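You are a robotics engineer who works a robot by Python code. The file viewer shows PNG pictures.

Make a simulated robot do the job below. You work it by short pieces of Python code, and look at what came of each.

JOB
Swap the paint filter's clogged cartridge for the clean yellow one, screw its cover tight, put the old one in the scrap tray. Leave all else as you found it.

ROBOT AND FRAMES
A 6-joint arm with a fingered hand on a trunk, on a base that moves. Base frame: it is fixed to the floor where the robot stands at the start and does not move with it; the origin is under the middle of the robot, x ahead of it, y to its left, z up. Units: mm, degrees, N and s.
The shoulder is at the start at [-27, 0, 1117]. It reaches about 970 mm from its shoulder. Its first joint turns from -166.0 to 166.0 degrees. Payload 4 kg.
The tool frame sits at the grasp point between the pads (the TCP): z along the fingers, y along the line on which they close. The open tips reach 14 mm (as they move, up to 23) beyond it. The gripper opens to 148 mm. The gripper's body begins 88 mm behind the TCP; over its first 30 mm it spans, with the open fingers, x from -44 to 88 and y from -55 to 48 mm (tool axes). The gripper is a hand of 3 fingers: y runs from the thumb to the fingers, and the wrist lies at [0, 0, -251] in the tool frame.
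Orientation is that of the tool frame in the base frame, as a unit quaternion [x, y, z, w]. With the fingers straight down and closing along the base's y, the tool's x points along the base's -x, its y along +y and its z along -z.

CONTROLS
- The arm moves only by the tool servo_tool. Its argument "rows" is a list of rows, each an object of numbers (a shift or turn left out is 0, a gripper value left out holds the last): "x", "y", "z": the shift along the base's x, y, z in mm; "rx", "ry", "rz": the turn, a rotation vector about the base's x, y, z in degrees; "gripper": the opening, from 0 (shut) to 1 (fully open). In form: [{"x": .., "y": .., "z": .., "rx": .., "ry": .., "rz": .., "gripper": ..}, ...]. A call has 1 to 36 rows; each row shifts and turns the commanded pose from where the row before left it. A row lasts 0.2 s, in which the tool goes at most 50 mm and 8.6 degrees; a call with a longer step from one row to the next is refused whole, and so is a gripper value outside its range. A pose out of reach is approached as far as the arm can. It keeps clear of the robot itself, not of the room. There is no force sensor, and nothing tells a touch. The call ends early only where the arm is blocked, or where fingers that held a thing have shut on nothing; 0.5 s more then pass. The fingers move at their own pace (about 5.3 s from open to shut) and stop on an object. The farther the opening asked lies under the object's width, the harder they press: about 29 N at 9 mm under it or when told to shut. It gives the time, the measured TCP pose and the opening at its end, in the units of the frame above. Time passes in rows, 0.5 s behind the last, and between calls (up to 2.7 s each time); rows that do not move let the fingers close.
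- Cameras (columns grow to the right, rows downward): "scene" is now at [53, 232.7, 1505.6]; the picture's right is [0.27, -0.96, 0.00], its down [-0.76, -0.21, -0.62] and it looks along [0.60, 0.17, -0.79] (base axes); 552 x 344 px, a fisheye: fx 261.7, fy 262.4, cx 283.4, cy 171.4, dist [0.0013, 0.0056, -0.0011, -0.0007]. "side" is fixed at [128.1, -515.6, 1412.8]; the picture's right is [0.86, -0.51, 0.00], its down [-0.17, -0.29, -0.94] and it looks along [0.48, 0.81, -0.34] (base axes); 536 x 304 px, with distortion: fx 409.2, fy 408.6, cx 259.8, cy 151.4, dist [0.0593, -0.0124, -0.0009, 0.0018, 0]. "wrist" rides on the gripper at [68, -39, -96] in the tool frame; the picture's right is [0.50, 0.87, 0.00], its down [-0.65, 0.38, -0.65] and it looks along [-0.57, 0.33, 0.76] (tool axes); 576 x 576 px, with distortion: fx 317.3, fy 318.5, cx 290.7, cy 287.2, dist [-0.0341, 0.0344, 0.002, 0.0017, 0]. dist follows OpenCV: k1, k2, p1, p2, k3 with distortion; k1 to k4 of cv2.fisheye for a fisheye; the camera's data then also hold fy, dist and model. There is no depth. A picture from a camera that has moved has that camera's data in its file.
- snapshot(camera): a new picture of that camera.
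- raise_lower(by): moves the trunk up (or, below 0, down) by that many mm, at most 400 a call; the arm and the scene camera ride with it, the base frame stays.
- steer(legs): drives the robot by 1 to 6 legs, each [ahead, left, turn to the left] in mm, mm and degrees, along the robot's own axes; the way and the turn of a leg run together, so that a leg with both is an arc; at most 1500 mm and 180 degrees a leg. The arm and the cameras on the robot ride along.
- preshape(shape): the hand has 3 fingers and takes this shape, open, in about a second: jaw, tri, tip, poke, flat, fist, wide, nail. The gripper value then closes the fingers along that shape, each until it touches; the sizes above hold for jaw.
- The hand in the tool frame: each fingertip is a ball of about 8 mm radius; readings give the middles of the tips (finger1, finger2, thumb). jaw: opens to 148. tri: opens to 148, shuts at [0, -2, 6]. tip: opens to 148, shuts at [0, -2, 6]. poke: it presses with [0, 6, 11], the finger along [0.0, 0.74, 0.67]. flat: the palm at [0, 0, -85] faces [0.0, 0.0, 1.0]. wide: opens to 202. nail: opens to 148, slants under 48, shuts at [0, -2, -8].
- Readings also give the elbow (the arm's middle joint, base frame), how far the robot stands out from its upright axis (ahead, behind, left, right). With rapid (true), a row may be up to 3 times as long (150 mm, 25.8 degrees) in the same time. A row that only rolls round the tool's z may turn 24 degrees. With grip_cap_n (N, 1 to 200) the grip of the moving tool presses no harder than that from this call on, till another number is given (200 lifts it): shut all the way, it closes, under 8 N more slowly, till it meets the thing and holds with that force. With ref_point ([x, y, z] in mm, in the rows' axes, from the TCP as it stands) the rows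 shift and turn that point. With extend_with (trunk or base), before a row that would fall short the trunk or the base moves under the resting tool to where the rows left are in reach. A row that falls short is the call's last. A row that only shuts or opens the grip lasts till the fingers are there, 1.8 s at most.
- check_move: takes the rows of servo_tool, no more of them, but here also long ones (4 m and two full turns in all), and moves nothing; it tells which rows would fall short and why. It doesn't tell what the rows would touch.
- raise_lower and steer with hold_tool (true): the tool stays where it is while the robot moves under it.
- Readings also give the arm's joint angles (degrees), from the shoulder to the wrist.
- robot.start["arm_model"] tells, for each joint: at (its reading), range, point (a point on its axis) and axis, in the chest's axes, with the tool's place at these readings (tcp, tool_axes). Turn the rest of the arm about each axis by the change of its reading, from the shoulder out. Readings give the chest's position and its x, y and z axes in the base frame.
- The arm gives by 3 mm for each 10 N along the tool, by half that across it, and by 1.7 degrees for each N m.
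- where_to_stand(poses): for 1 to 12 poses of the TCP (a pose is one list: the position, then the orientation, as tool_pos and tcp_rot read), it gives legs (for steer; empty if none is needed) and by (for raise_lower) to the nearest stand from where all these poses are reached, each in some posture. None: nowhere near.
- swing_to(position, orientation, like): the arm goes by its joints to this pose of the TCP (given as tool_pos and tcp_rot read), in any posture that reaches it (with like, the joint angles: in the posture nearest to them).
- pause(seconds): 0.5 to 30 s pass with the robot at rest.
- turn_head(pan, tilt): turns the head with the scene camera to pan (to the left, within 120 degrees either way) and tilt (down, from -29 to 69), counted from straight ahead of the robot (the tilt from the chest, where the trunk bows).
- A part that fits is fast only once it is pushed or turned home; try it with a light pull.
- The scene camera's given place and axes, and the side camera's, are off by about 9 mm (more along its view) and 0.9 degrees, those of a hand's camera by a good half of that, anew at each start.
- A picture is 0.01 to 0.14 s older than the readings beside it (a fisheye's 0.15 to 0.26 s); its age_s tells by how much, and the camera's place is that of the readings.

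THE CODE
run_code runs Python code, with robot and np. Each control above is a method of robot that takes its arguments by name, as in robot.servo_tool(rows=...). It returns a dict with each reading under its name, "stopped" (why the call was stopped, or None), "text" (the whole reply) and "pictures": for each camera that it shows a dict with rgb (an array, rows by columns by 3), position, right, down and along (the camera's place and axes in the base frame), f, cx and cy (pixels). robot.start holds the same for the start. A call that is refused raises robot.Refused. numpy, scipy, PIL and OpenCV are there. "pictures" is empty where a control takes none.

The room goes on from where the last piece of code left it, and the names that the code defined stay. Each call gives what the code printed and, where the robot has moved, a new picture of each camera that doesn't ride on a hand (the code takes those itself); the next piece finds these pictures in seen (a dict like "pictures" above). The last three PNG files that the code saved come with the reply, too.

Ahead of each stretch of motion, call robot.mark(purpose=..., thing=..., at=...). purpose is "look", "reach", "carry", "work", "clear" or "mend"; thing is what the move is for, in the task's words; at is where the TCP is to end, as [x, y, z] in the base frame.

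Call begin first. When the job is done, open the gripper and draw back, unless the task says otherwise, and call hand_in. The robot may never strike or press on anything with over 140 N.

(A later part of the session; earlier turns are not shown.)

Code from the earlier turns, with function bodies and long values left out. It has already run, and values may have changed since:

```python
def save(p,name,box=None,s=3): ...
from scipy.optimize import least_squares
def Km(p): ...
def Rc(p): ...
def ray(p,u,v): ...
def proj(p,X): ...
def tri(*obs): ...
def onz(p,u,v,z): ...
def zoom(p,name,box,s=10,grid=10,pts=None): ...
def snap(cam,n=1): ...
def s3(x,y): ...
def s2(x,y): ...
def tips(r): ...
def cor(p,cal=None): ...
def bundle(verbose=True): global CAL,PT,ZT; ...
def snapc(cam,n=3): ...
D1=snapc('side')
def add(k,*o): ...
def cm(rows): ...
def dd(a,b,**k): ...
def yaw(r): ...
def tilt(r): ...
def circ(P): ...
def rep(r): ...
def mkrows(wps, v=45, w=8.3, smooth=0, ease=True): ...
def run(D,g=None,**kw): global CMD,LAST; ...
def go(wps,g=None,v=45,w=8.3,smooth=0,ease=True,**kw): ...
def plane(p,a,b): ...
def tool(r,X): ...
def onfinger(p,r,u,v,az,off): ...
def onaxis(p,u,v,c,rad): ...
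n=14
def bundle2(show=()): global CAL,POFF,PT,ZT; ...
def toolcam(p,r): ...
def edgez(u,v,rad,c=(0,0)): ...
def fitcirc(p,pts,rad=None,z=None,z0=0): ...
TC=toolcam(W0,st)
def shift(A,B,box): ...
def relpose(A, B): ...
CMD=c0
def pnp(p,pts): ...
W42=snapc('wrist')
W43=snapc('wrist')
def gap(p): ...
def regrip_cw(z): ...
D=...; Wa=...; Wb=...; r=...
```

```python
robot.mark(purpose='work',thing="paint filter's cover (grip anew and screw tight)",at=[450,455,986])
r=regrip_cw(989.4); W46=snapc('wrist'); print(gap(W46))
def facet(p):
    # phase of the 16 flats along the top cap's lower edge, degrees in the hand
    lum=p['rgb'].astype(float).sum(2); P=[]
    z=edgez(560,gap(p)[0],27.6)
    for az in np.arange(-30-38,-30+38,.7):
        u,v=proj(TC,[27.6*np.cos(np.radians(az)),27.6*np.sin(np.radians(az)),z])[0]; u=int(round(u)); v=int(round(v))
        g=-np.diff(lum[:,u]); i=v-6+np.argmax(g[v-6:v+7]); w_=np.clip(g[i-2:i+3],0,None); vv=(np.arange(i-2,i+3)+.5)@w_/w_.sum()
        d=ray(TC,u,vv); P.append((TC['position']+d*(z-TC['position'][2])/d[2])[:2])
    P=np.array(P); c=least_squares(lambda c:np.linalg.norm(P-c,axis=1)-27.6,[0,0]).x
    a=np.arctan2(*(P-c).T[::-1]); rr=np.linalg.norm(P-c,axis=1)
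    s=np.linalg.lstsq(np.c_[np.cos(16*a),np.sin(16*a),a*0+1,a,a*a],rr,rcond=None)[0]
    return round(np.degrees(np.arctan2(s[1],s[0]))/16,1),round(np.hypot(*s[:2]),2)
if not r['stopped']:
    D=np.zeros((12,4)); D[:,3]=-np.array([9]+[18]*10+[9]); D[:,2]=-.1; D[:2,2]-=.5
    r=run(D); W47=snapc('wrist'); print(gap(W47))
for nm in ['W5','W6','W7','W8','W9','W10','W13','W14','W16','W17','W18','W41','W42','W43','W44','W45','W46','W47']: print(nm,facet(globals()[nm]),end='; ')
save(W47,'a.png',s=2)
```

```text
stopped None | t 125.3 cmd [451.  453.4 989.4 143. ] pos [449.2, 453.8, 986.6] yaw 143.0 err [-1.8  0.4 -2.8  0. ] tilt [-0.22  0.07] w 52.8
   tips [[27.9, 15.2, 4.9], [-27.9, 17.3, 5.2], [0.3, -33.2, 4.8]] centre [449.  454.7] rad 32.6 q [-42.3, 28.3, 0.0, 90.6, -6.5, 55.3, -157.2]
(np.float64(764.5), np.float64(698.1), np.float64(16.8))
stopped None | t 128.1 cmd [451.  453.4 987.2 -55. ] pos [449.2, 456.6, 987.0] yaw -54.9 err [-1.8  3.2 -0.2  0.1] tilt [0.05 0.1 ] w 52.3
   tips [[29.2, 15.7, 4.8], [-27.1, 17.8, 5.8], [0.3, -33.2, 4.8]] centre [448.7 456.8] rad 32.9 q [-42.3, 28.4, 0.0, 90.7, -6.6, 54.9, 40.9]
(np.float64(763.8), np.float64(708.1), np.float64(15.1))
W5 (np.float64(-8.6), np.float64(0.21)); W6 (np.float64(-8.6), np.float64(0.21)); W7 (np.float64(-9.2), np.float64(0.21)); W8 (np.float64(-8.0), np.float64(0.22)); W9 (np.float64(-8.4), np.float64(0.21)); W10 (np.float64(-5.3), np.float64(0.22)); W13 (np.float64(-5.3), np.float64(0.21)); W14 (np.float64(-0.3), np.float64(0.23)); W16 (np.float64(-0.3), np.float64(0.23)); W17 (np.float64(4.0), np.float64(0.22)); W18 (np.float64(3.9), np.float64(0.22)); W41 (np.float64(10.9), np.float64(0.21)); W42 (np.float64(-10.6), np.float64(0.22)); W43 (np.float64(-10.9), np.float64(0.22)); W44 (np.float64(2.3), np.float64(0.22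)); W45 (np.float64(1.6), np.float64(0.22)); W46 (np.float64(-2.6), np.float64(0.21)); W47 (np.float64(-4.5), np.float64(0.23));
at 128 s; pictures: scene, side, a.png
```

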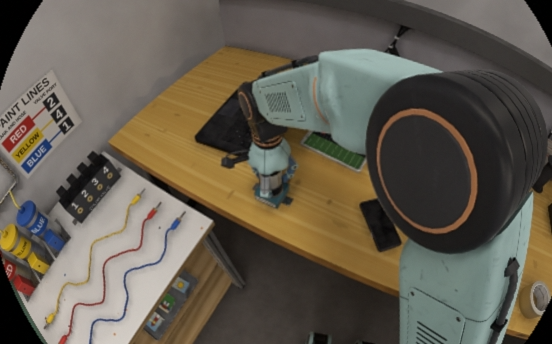

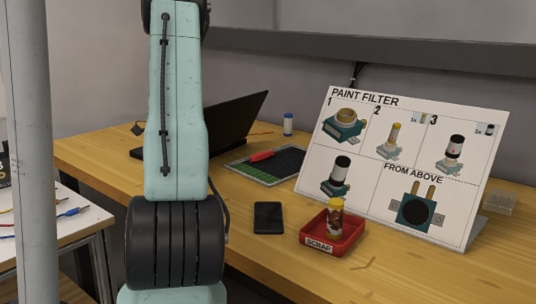

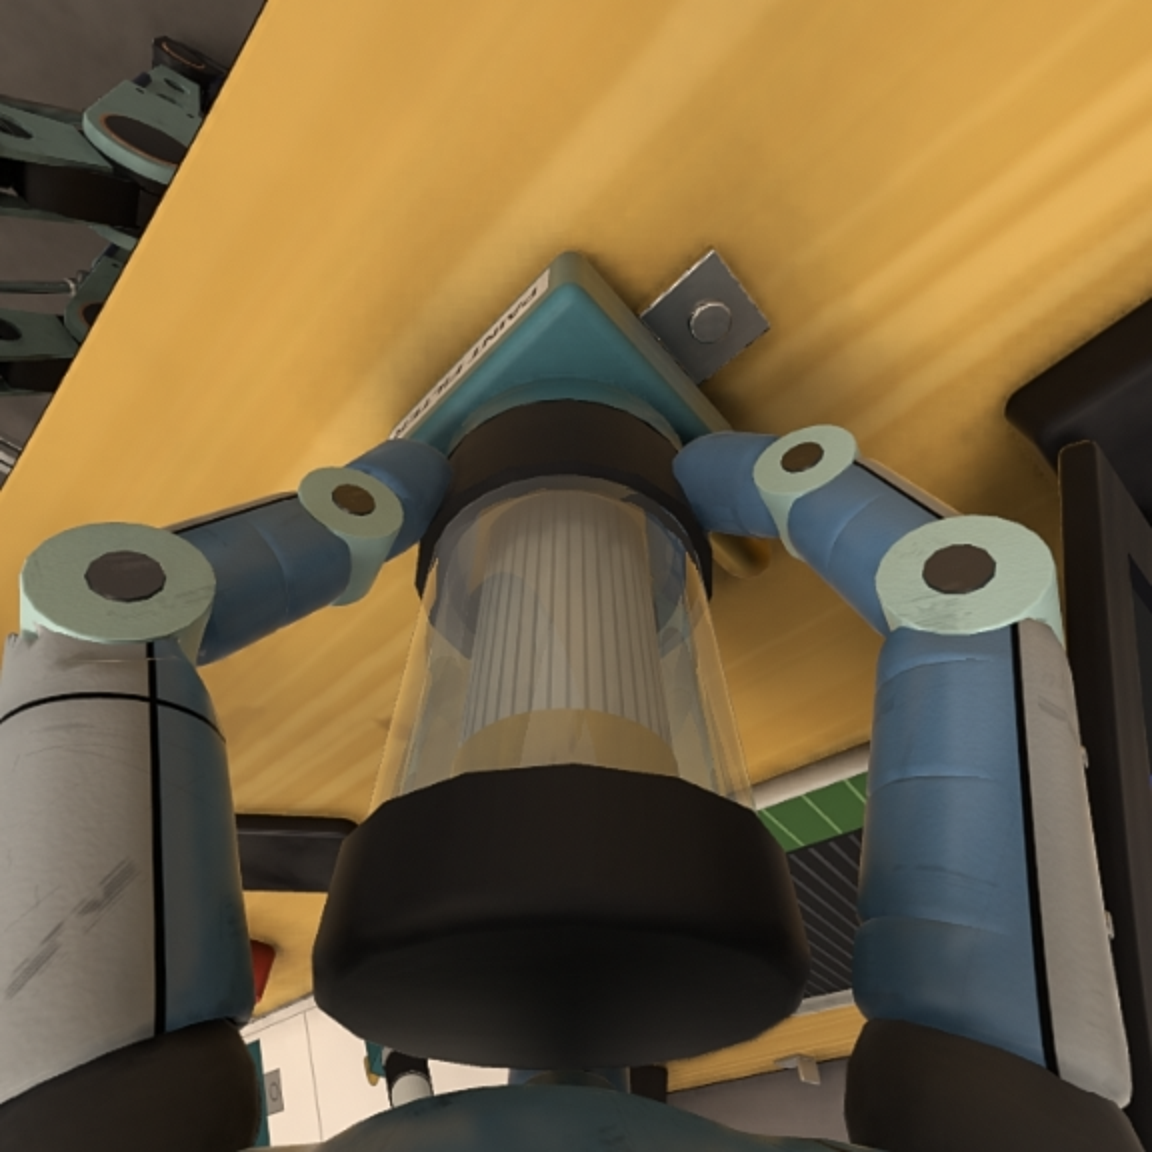

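```python
f0=facet(W47)[0]
for k in range(5):
    r=run(np.array([[0,0,-.03,-5],[0,0,-.03,-5],[0,0,0,-4]]))
    W48=snapc('wrist'); f1=facet(W48)[0]; slip=((f0-f1+4)%22.5)-4; print(gap(W48),f1,'slip',round(slip,1)); f0=f1
    lag=(yaw(r)-CMD[3]+180)%360-180
    if r['stopped'] or slip>3 or lag>1.5: break
save(W48,'a.png',s=2)
```

```text
stopped None | t 129.0 cmd [451.  453.4 987.1 -69. ] pos [449.2, 456.6, 986.9] yaw -68.7 err [-1.8  3.2 -0.2  0.3] tilt [0.03 0.25] w 52.8
   tips [[29.2, 15.7, 4.8], [-27.1, 17.8, 5.8], [0.3, -33.2, 4.8]] centre [448.8 456.9] rad 32.9 q [-42.3, 28.4, 0.0, 90.7, -6.7, 55.0, 54.7]
(np.float64(764.3), np.float64(708.9), np.float64(15.0)) -5.2 slip 0.7
stopped None | t 130.1 cmd [451.  453.4 987.1 -83. ] pos [451.5, 453.7, 985.8] yaw -81.6 err [ 0.5  0.3 -1.3  1.4] tilt [-0.09  0.07] w 52.8
   tips [[32.4, 13.7, 3.4], [-23.4, 18.6, 4.3], [0.3, -33.2, 4.8]] centre [450.4 456.6] rad 32.7 q [-42.2, 28.4, 0.0, 90.8, -6.5, 55.0, 67.5]
(np.float64(757.5), np.float64(703.2), np.float64(15.1)) -10.0 slip 4.8
at 130 s; pictures: scene, side, a.png
```

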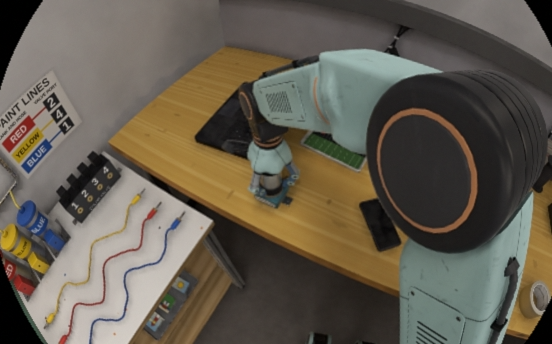

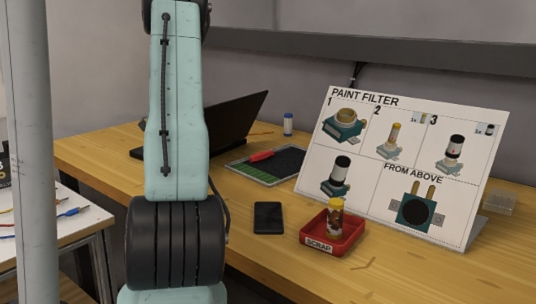

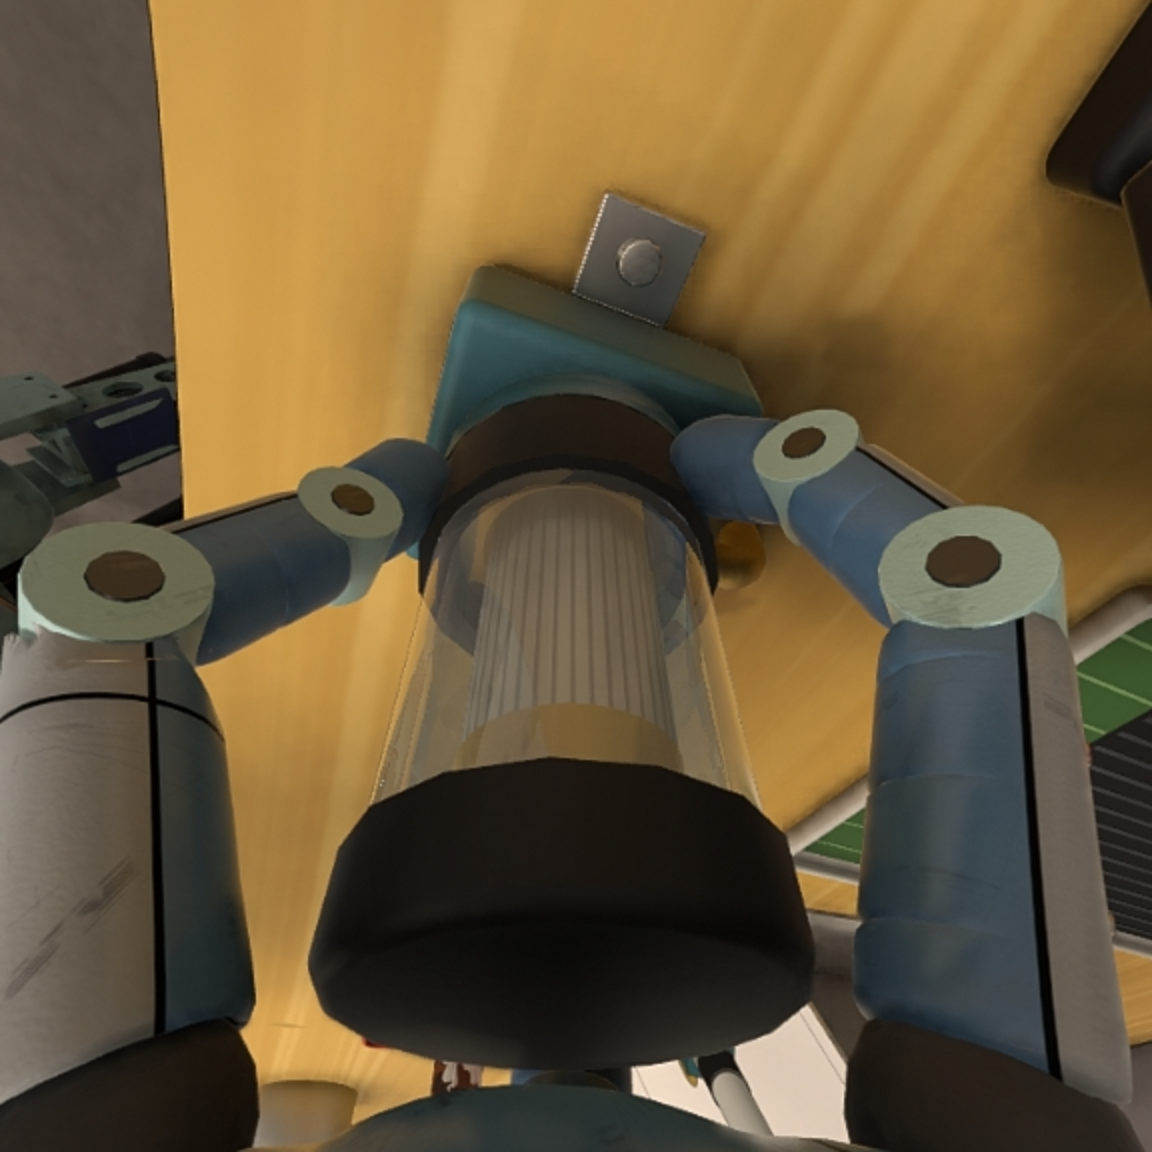

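```python
y0=yaw(LAST); f0=facet(W48)[0]
r=run(np.array([[0,0,0,-2.5],[0,0,0,-2.5]]))
W49=snapc('wrist'); f1=facet(W49)[0]; slip=((f0-f1+4)%22.5)-4
print(gap(W49),f1,'slip',slip,'hand turned',y0-yaw(r),'cover turned',y0-yaw(r)-slip)
save(W49,'a.png',s=2)
```

```text
stopped None | t 131.0 cmd [451.  453.4 987.1 -88. ] pos [450.4, 453.1, 985.2] yaw -85.5 err [-0.6 -0.3 -1.9  2.5] tilt [-0.25  0.07] w 52.7
   tips [[33.3, 13.2, 5.0], [-23.4, 19.4, 3.5], [0.3, -33.2, 4.8]] centre [449.9 456.2] rad 33.0 q [-42.1, 28.3, 0.0, 91.0, -6.3, 54.9, 71.1]
(np.float64(753.1), np.float64(699.1), np.float64(15.3)) 9.1 slip 3.3999999999999986 hand turned 3.891854152625342 cover turned 0.4918541526253435
at 131 s; pictures: scene, side, a.png
```

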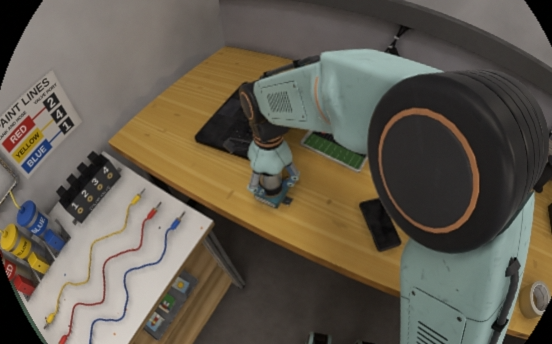

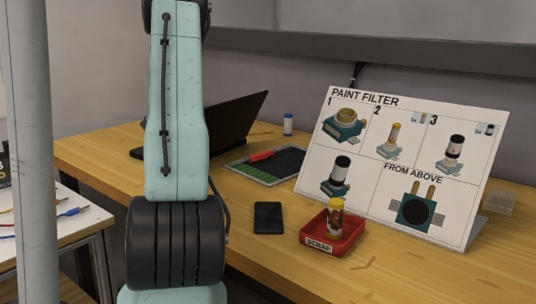

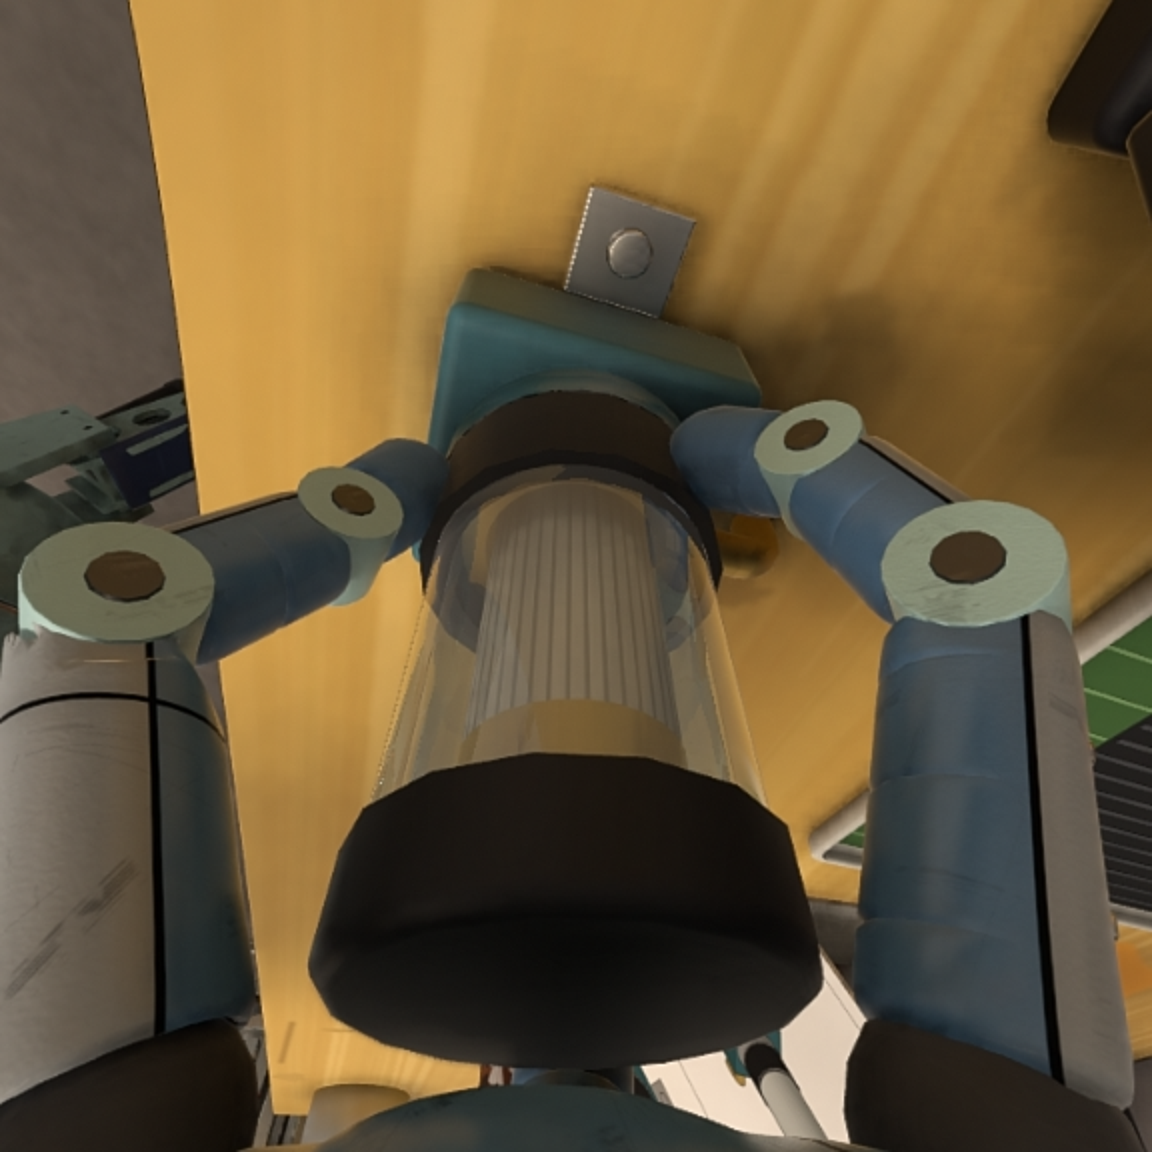

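```python
robot.mark(purpose='clear',thing="paint filter's cover",at=[455,400,1215])
r=run(np.zeros((1,4)),g=72)
W50=snapc('wrist'); print(gap(W50),facet(W50),yaw(r))
Da=mkrows([[451,453.8,1095,-88]],v=26,ease=False); Da=np.vstack([Da[:1]*.35,Da[:1]*.65,Da[1:]])
c0=CMD.copy(); CMD=c0+Da.sum(0); Db=mkrows([[448,440,1150,-88],[455,400,1215,-88]],v=28,ease=False); CMD=c0
Db=np.vstack([Db[:-1],Db[-1:]*.65,Db[-1:]*.35])
r=run(np.vstack([Da,Db]),g=[None]*len(Da)+[115]*len(Db))
W51=snapc('wrist');S51=snapc('scene');D51=snapc('side')
save(W50,'a.png',s=2);save(S51,'b.png');save(D51,'c.png')
for nm,b in {'sheet':(330,85,510,200),'phone':(248,195,290,240),'mat':(235,140,300,188),'laptop':(236,85,275,150),'blue':(280,108,298,140),'tray':(296,238,350,260)}.items(): print(nm,shift(D1,D51,b))
```

```text
stopped None | t 133.0 cmd [451.  453.4 987.1 -88. ] pos [450.0, 455.9, 983.8] yaw -87.7 err [-1.   2.5 -3.3  0.3] tilt [-0.17  0.16] w 72.1
   tips [[37.8, 22.3, 6.0], [-37.3, 22.2, 6.2], [0.6, -43.5, 6.1]] centre [450.1 456.2] rad 43.6 q [-42.2, 28.6, 0.0, 90.5, -6.3, 55.0, 73.4]
(np.float64(776.1), np.float64(715.6), np.float64(15.4)) (np.float64(7.0), np.float64(0.2)) -87.73092775523604
stopped None | t 135.9 cmd [ 455.  400. 1215.  -88.] pos [454.1, 401.7, 1212.8] yaw -87.7 err [-0.9  1.7 -2.2  0.3] tilt [-0.17  0.16] w 114.4
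   tips [[56.9, 33.3, 6.5], [-56.9, 32.7, 6.4], [-0.4, -65.1, 5.9]] centre [454.5 401.9] rad 65.6 q [-42.3, 11.7, 0.0, 78.1, -5.2, 84.1, 70.5]
sheet (array([ 0.  , -0.11], dtype=float32), 0.923)
phone (array([-0.09, -0.13], dtype=float32), 0.995)
mat (array([-0.51,  0.25], dtype=float32), 0.98)
laptop (array([-0.02,  0.  ], dtype=float32), 1.0)
blue (array([-0.  , -0.04], dtype=float32), 0.998)
tray (array([-0.06,  0.01], dtype=float32), 0.978)
at 136 s; pictures: scene, side, a.png, b.png, c.png
```

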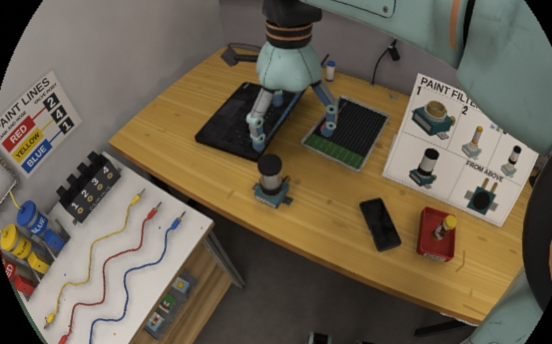

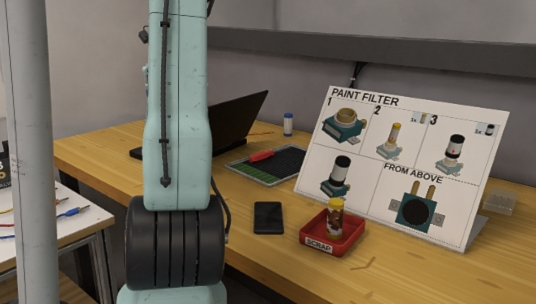

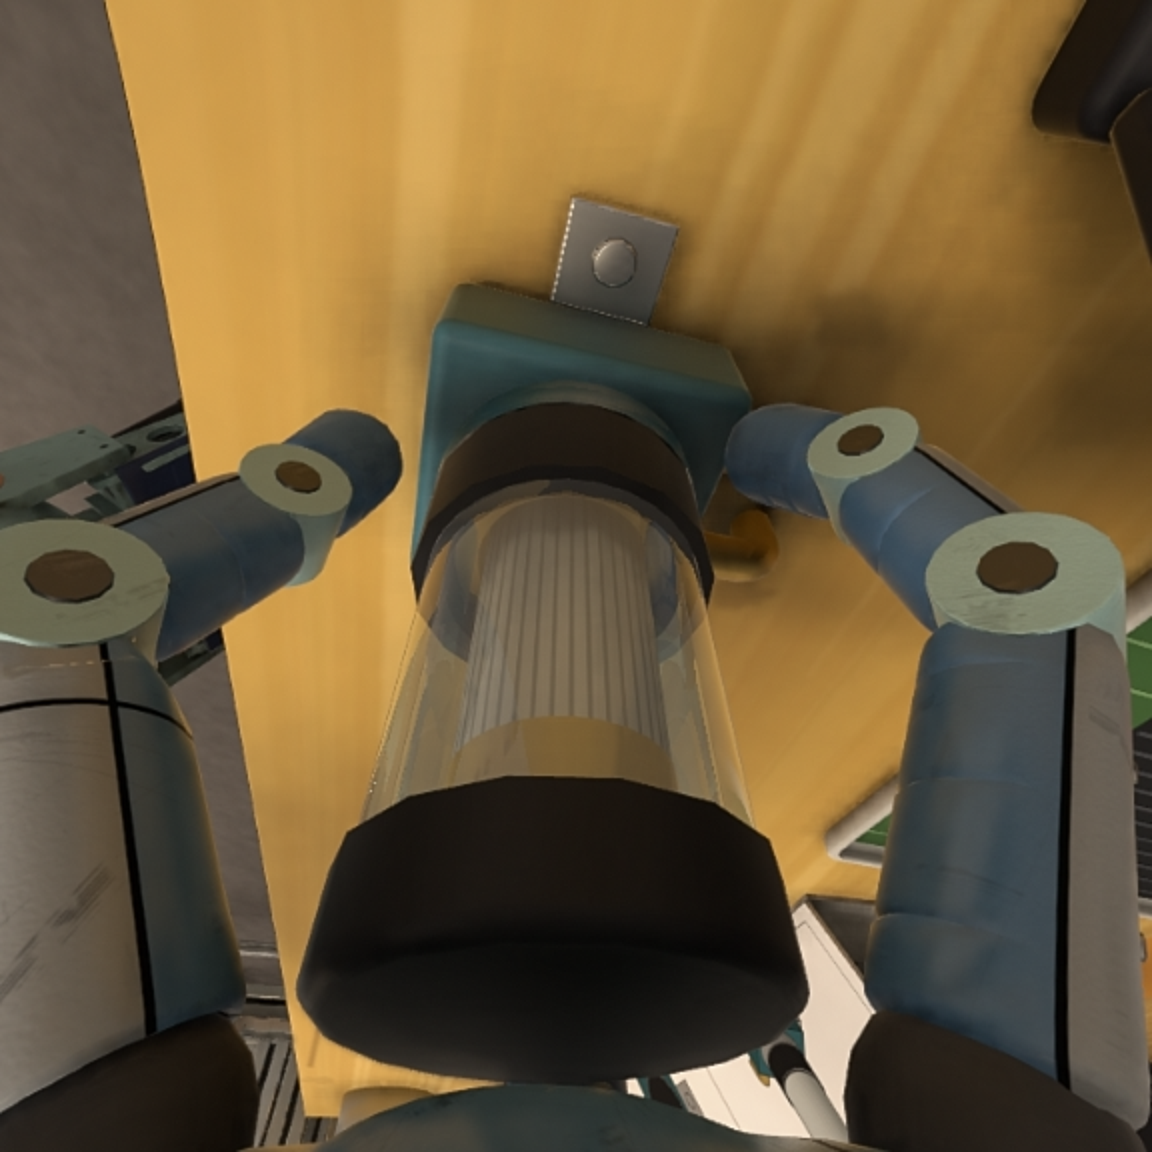

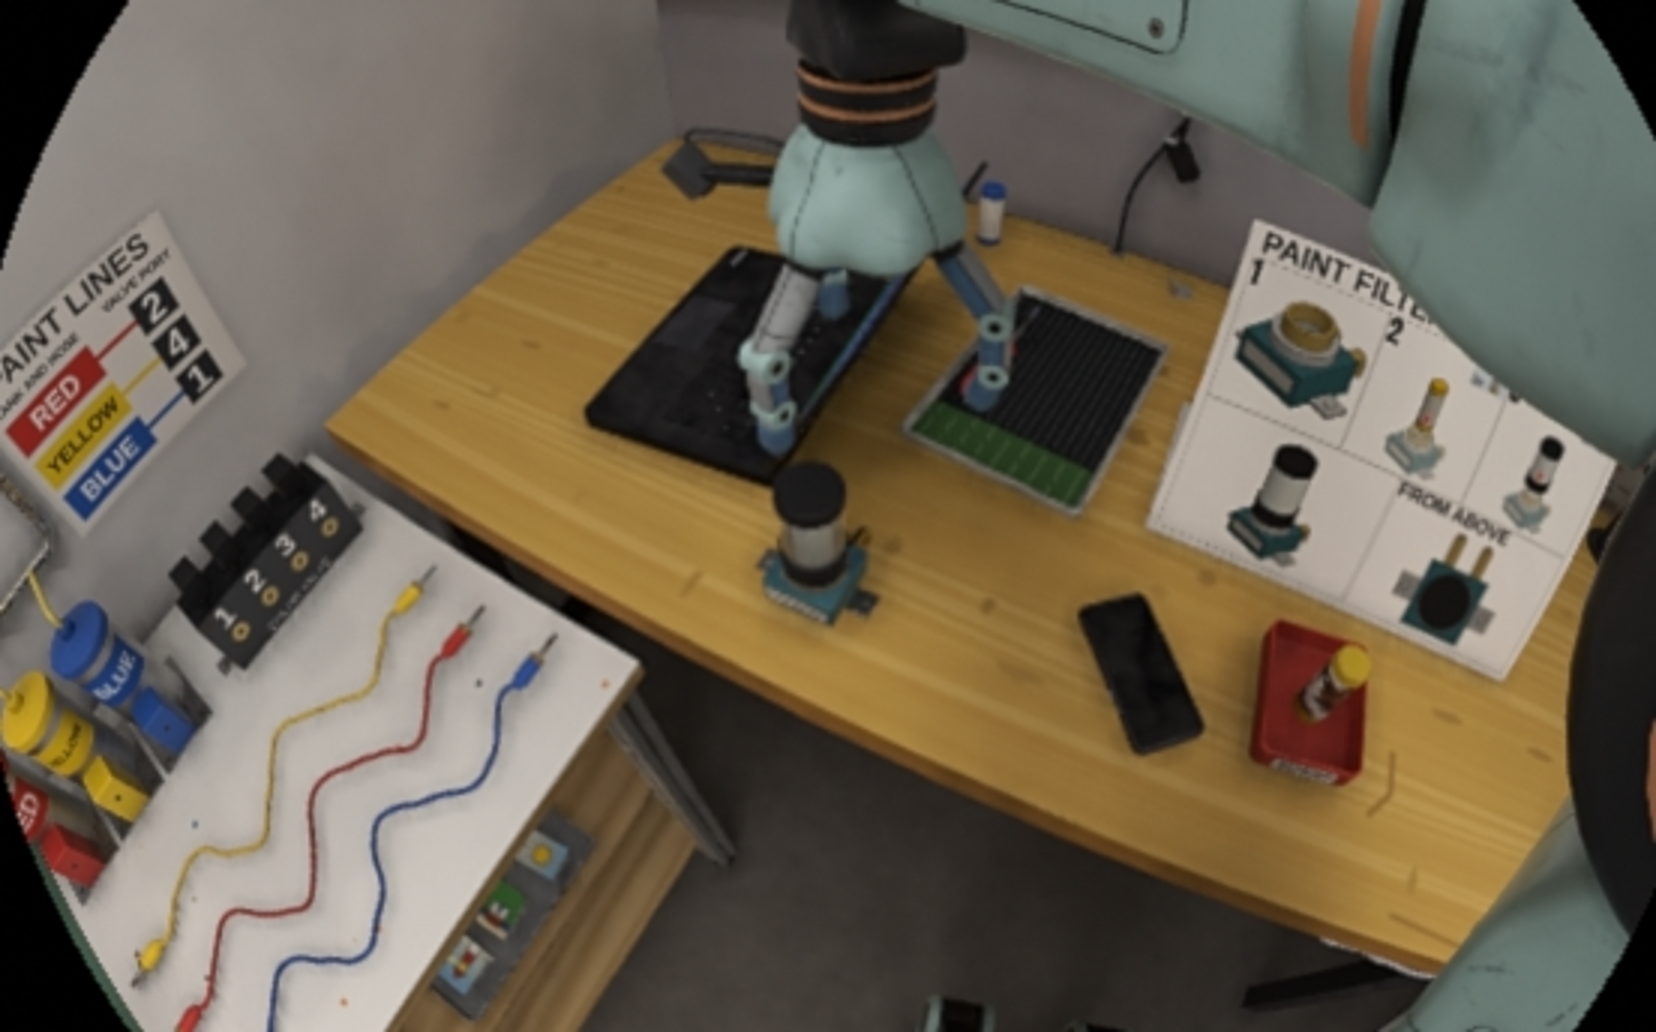

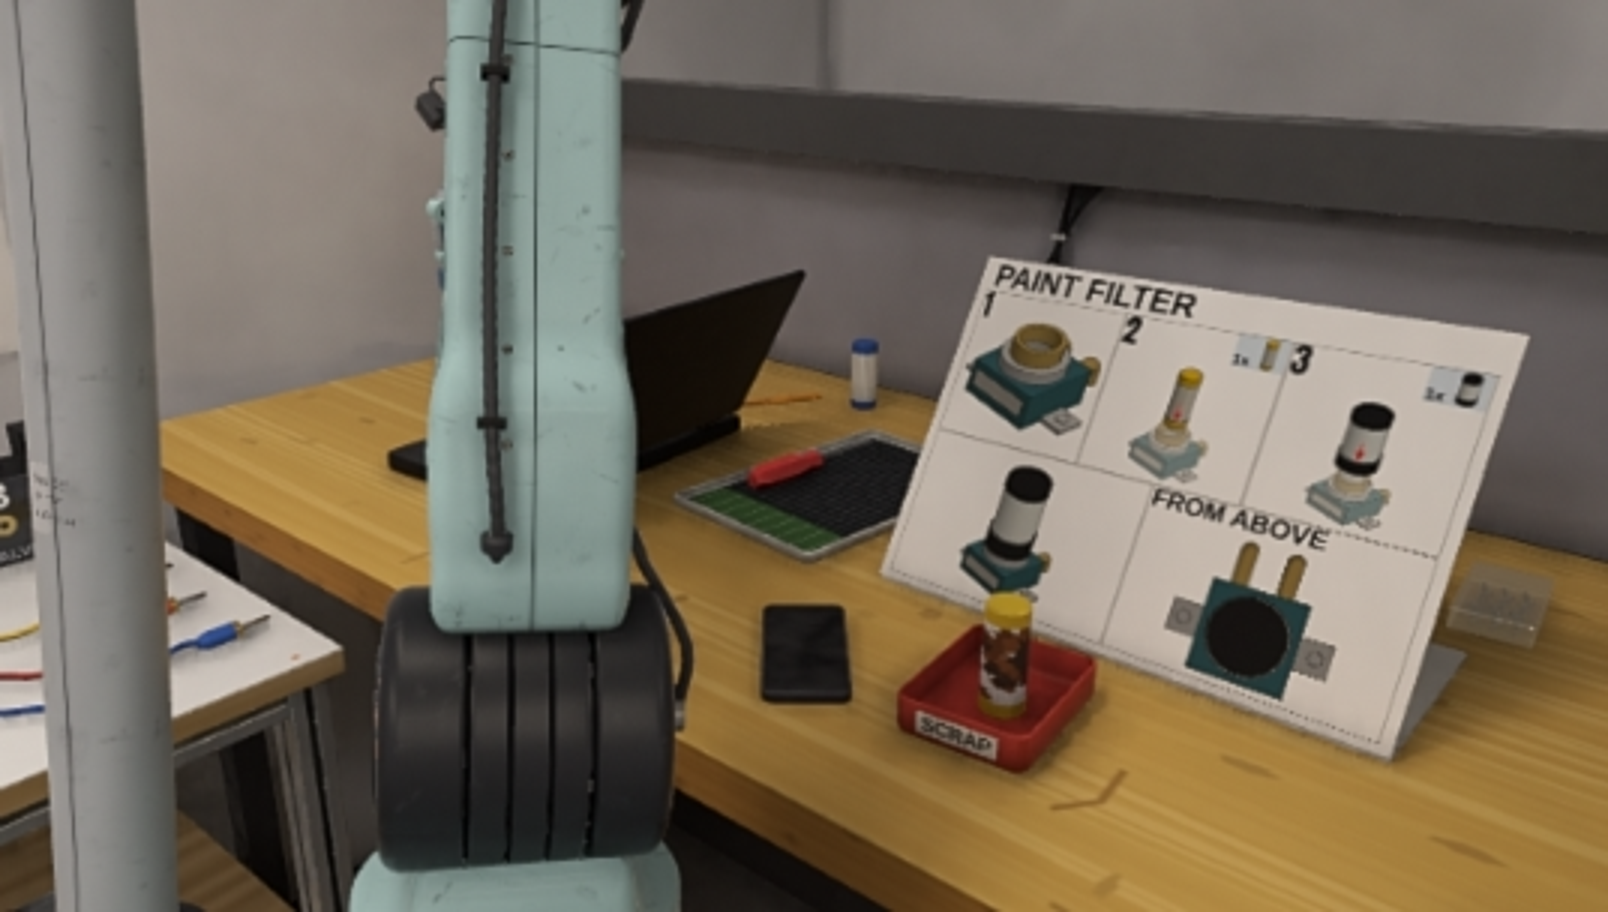

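Request:
hand_in()

```text
Handed in.
```

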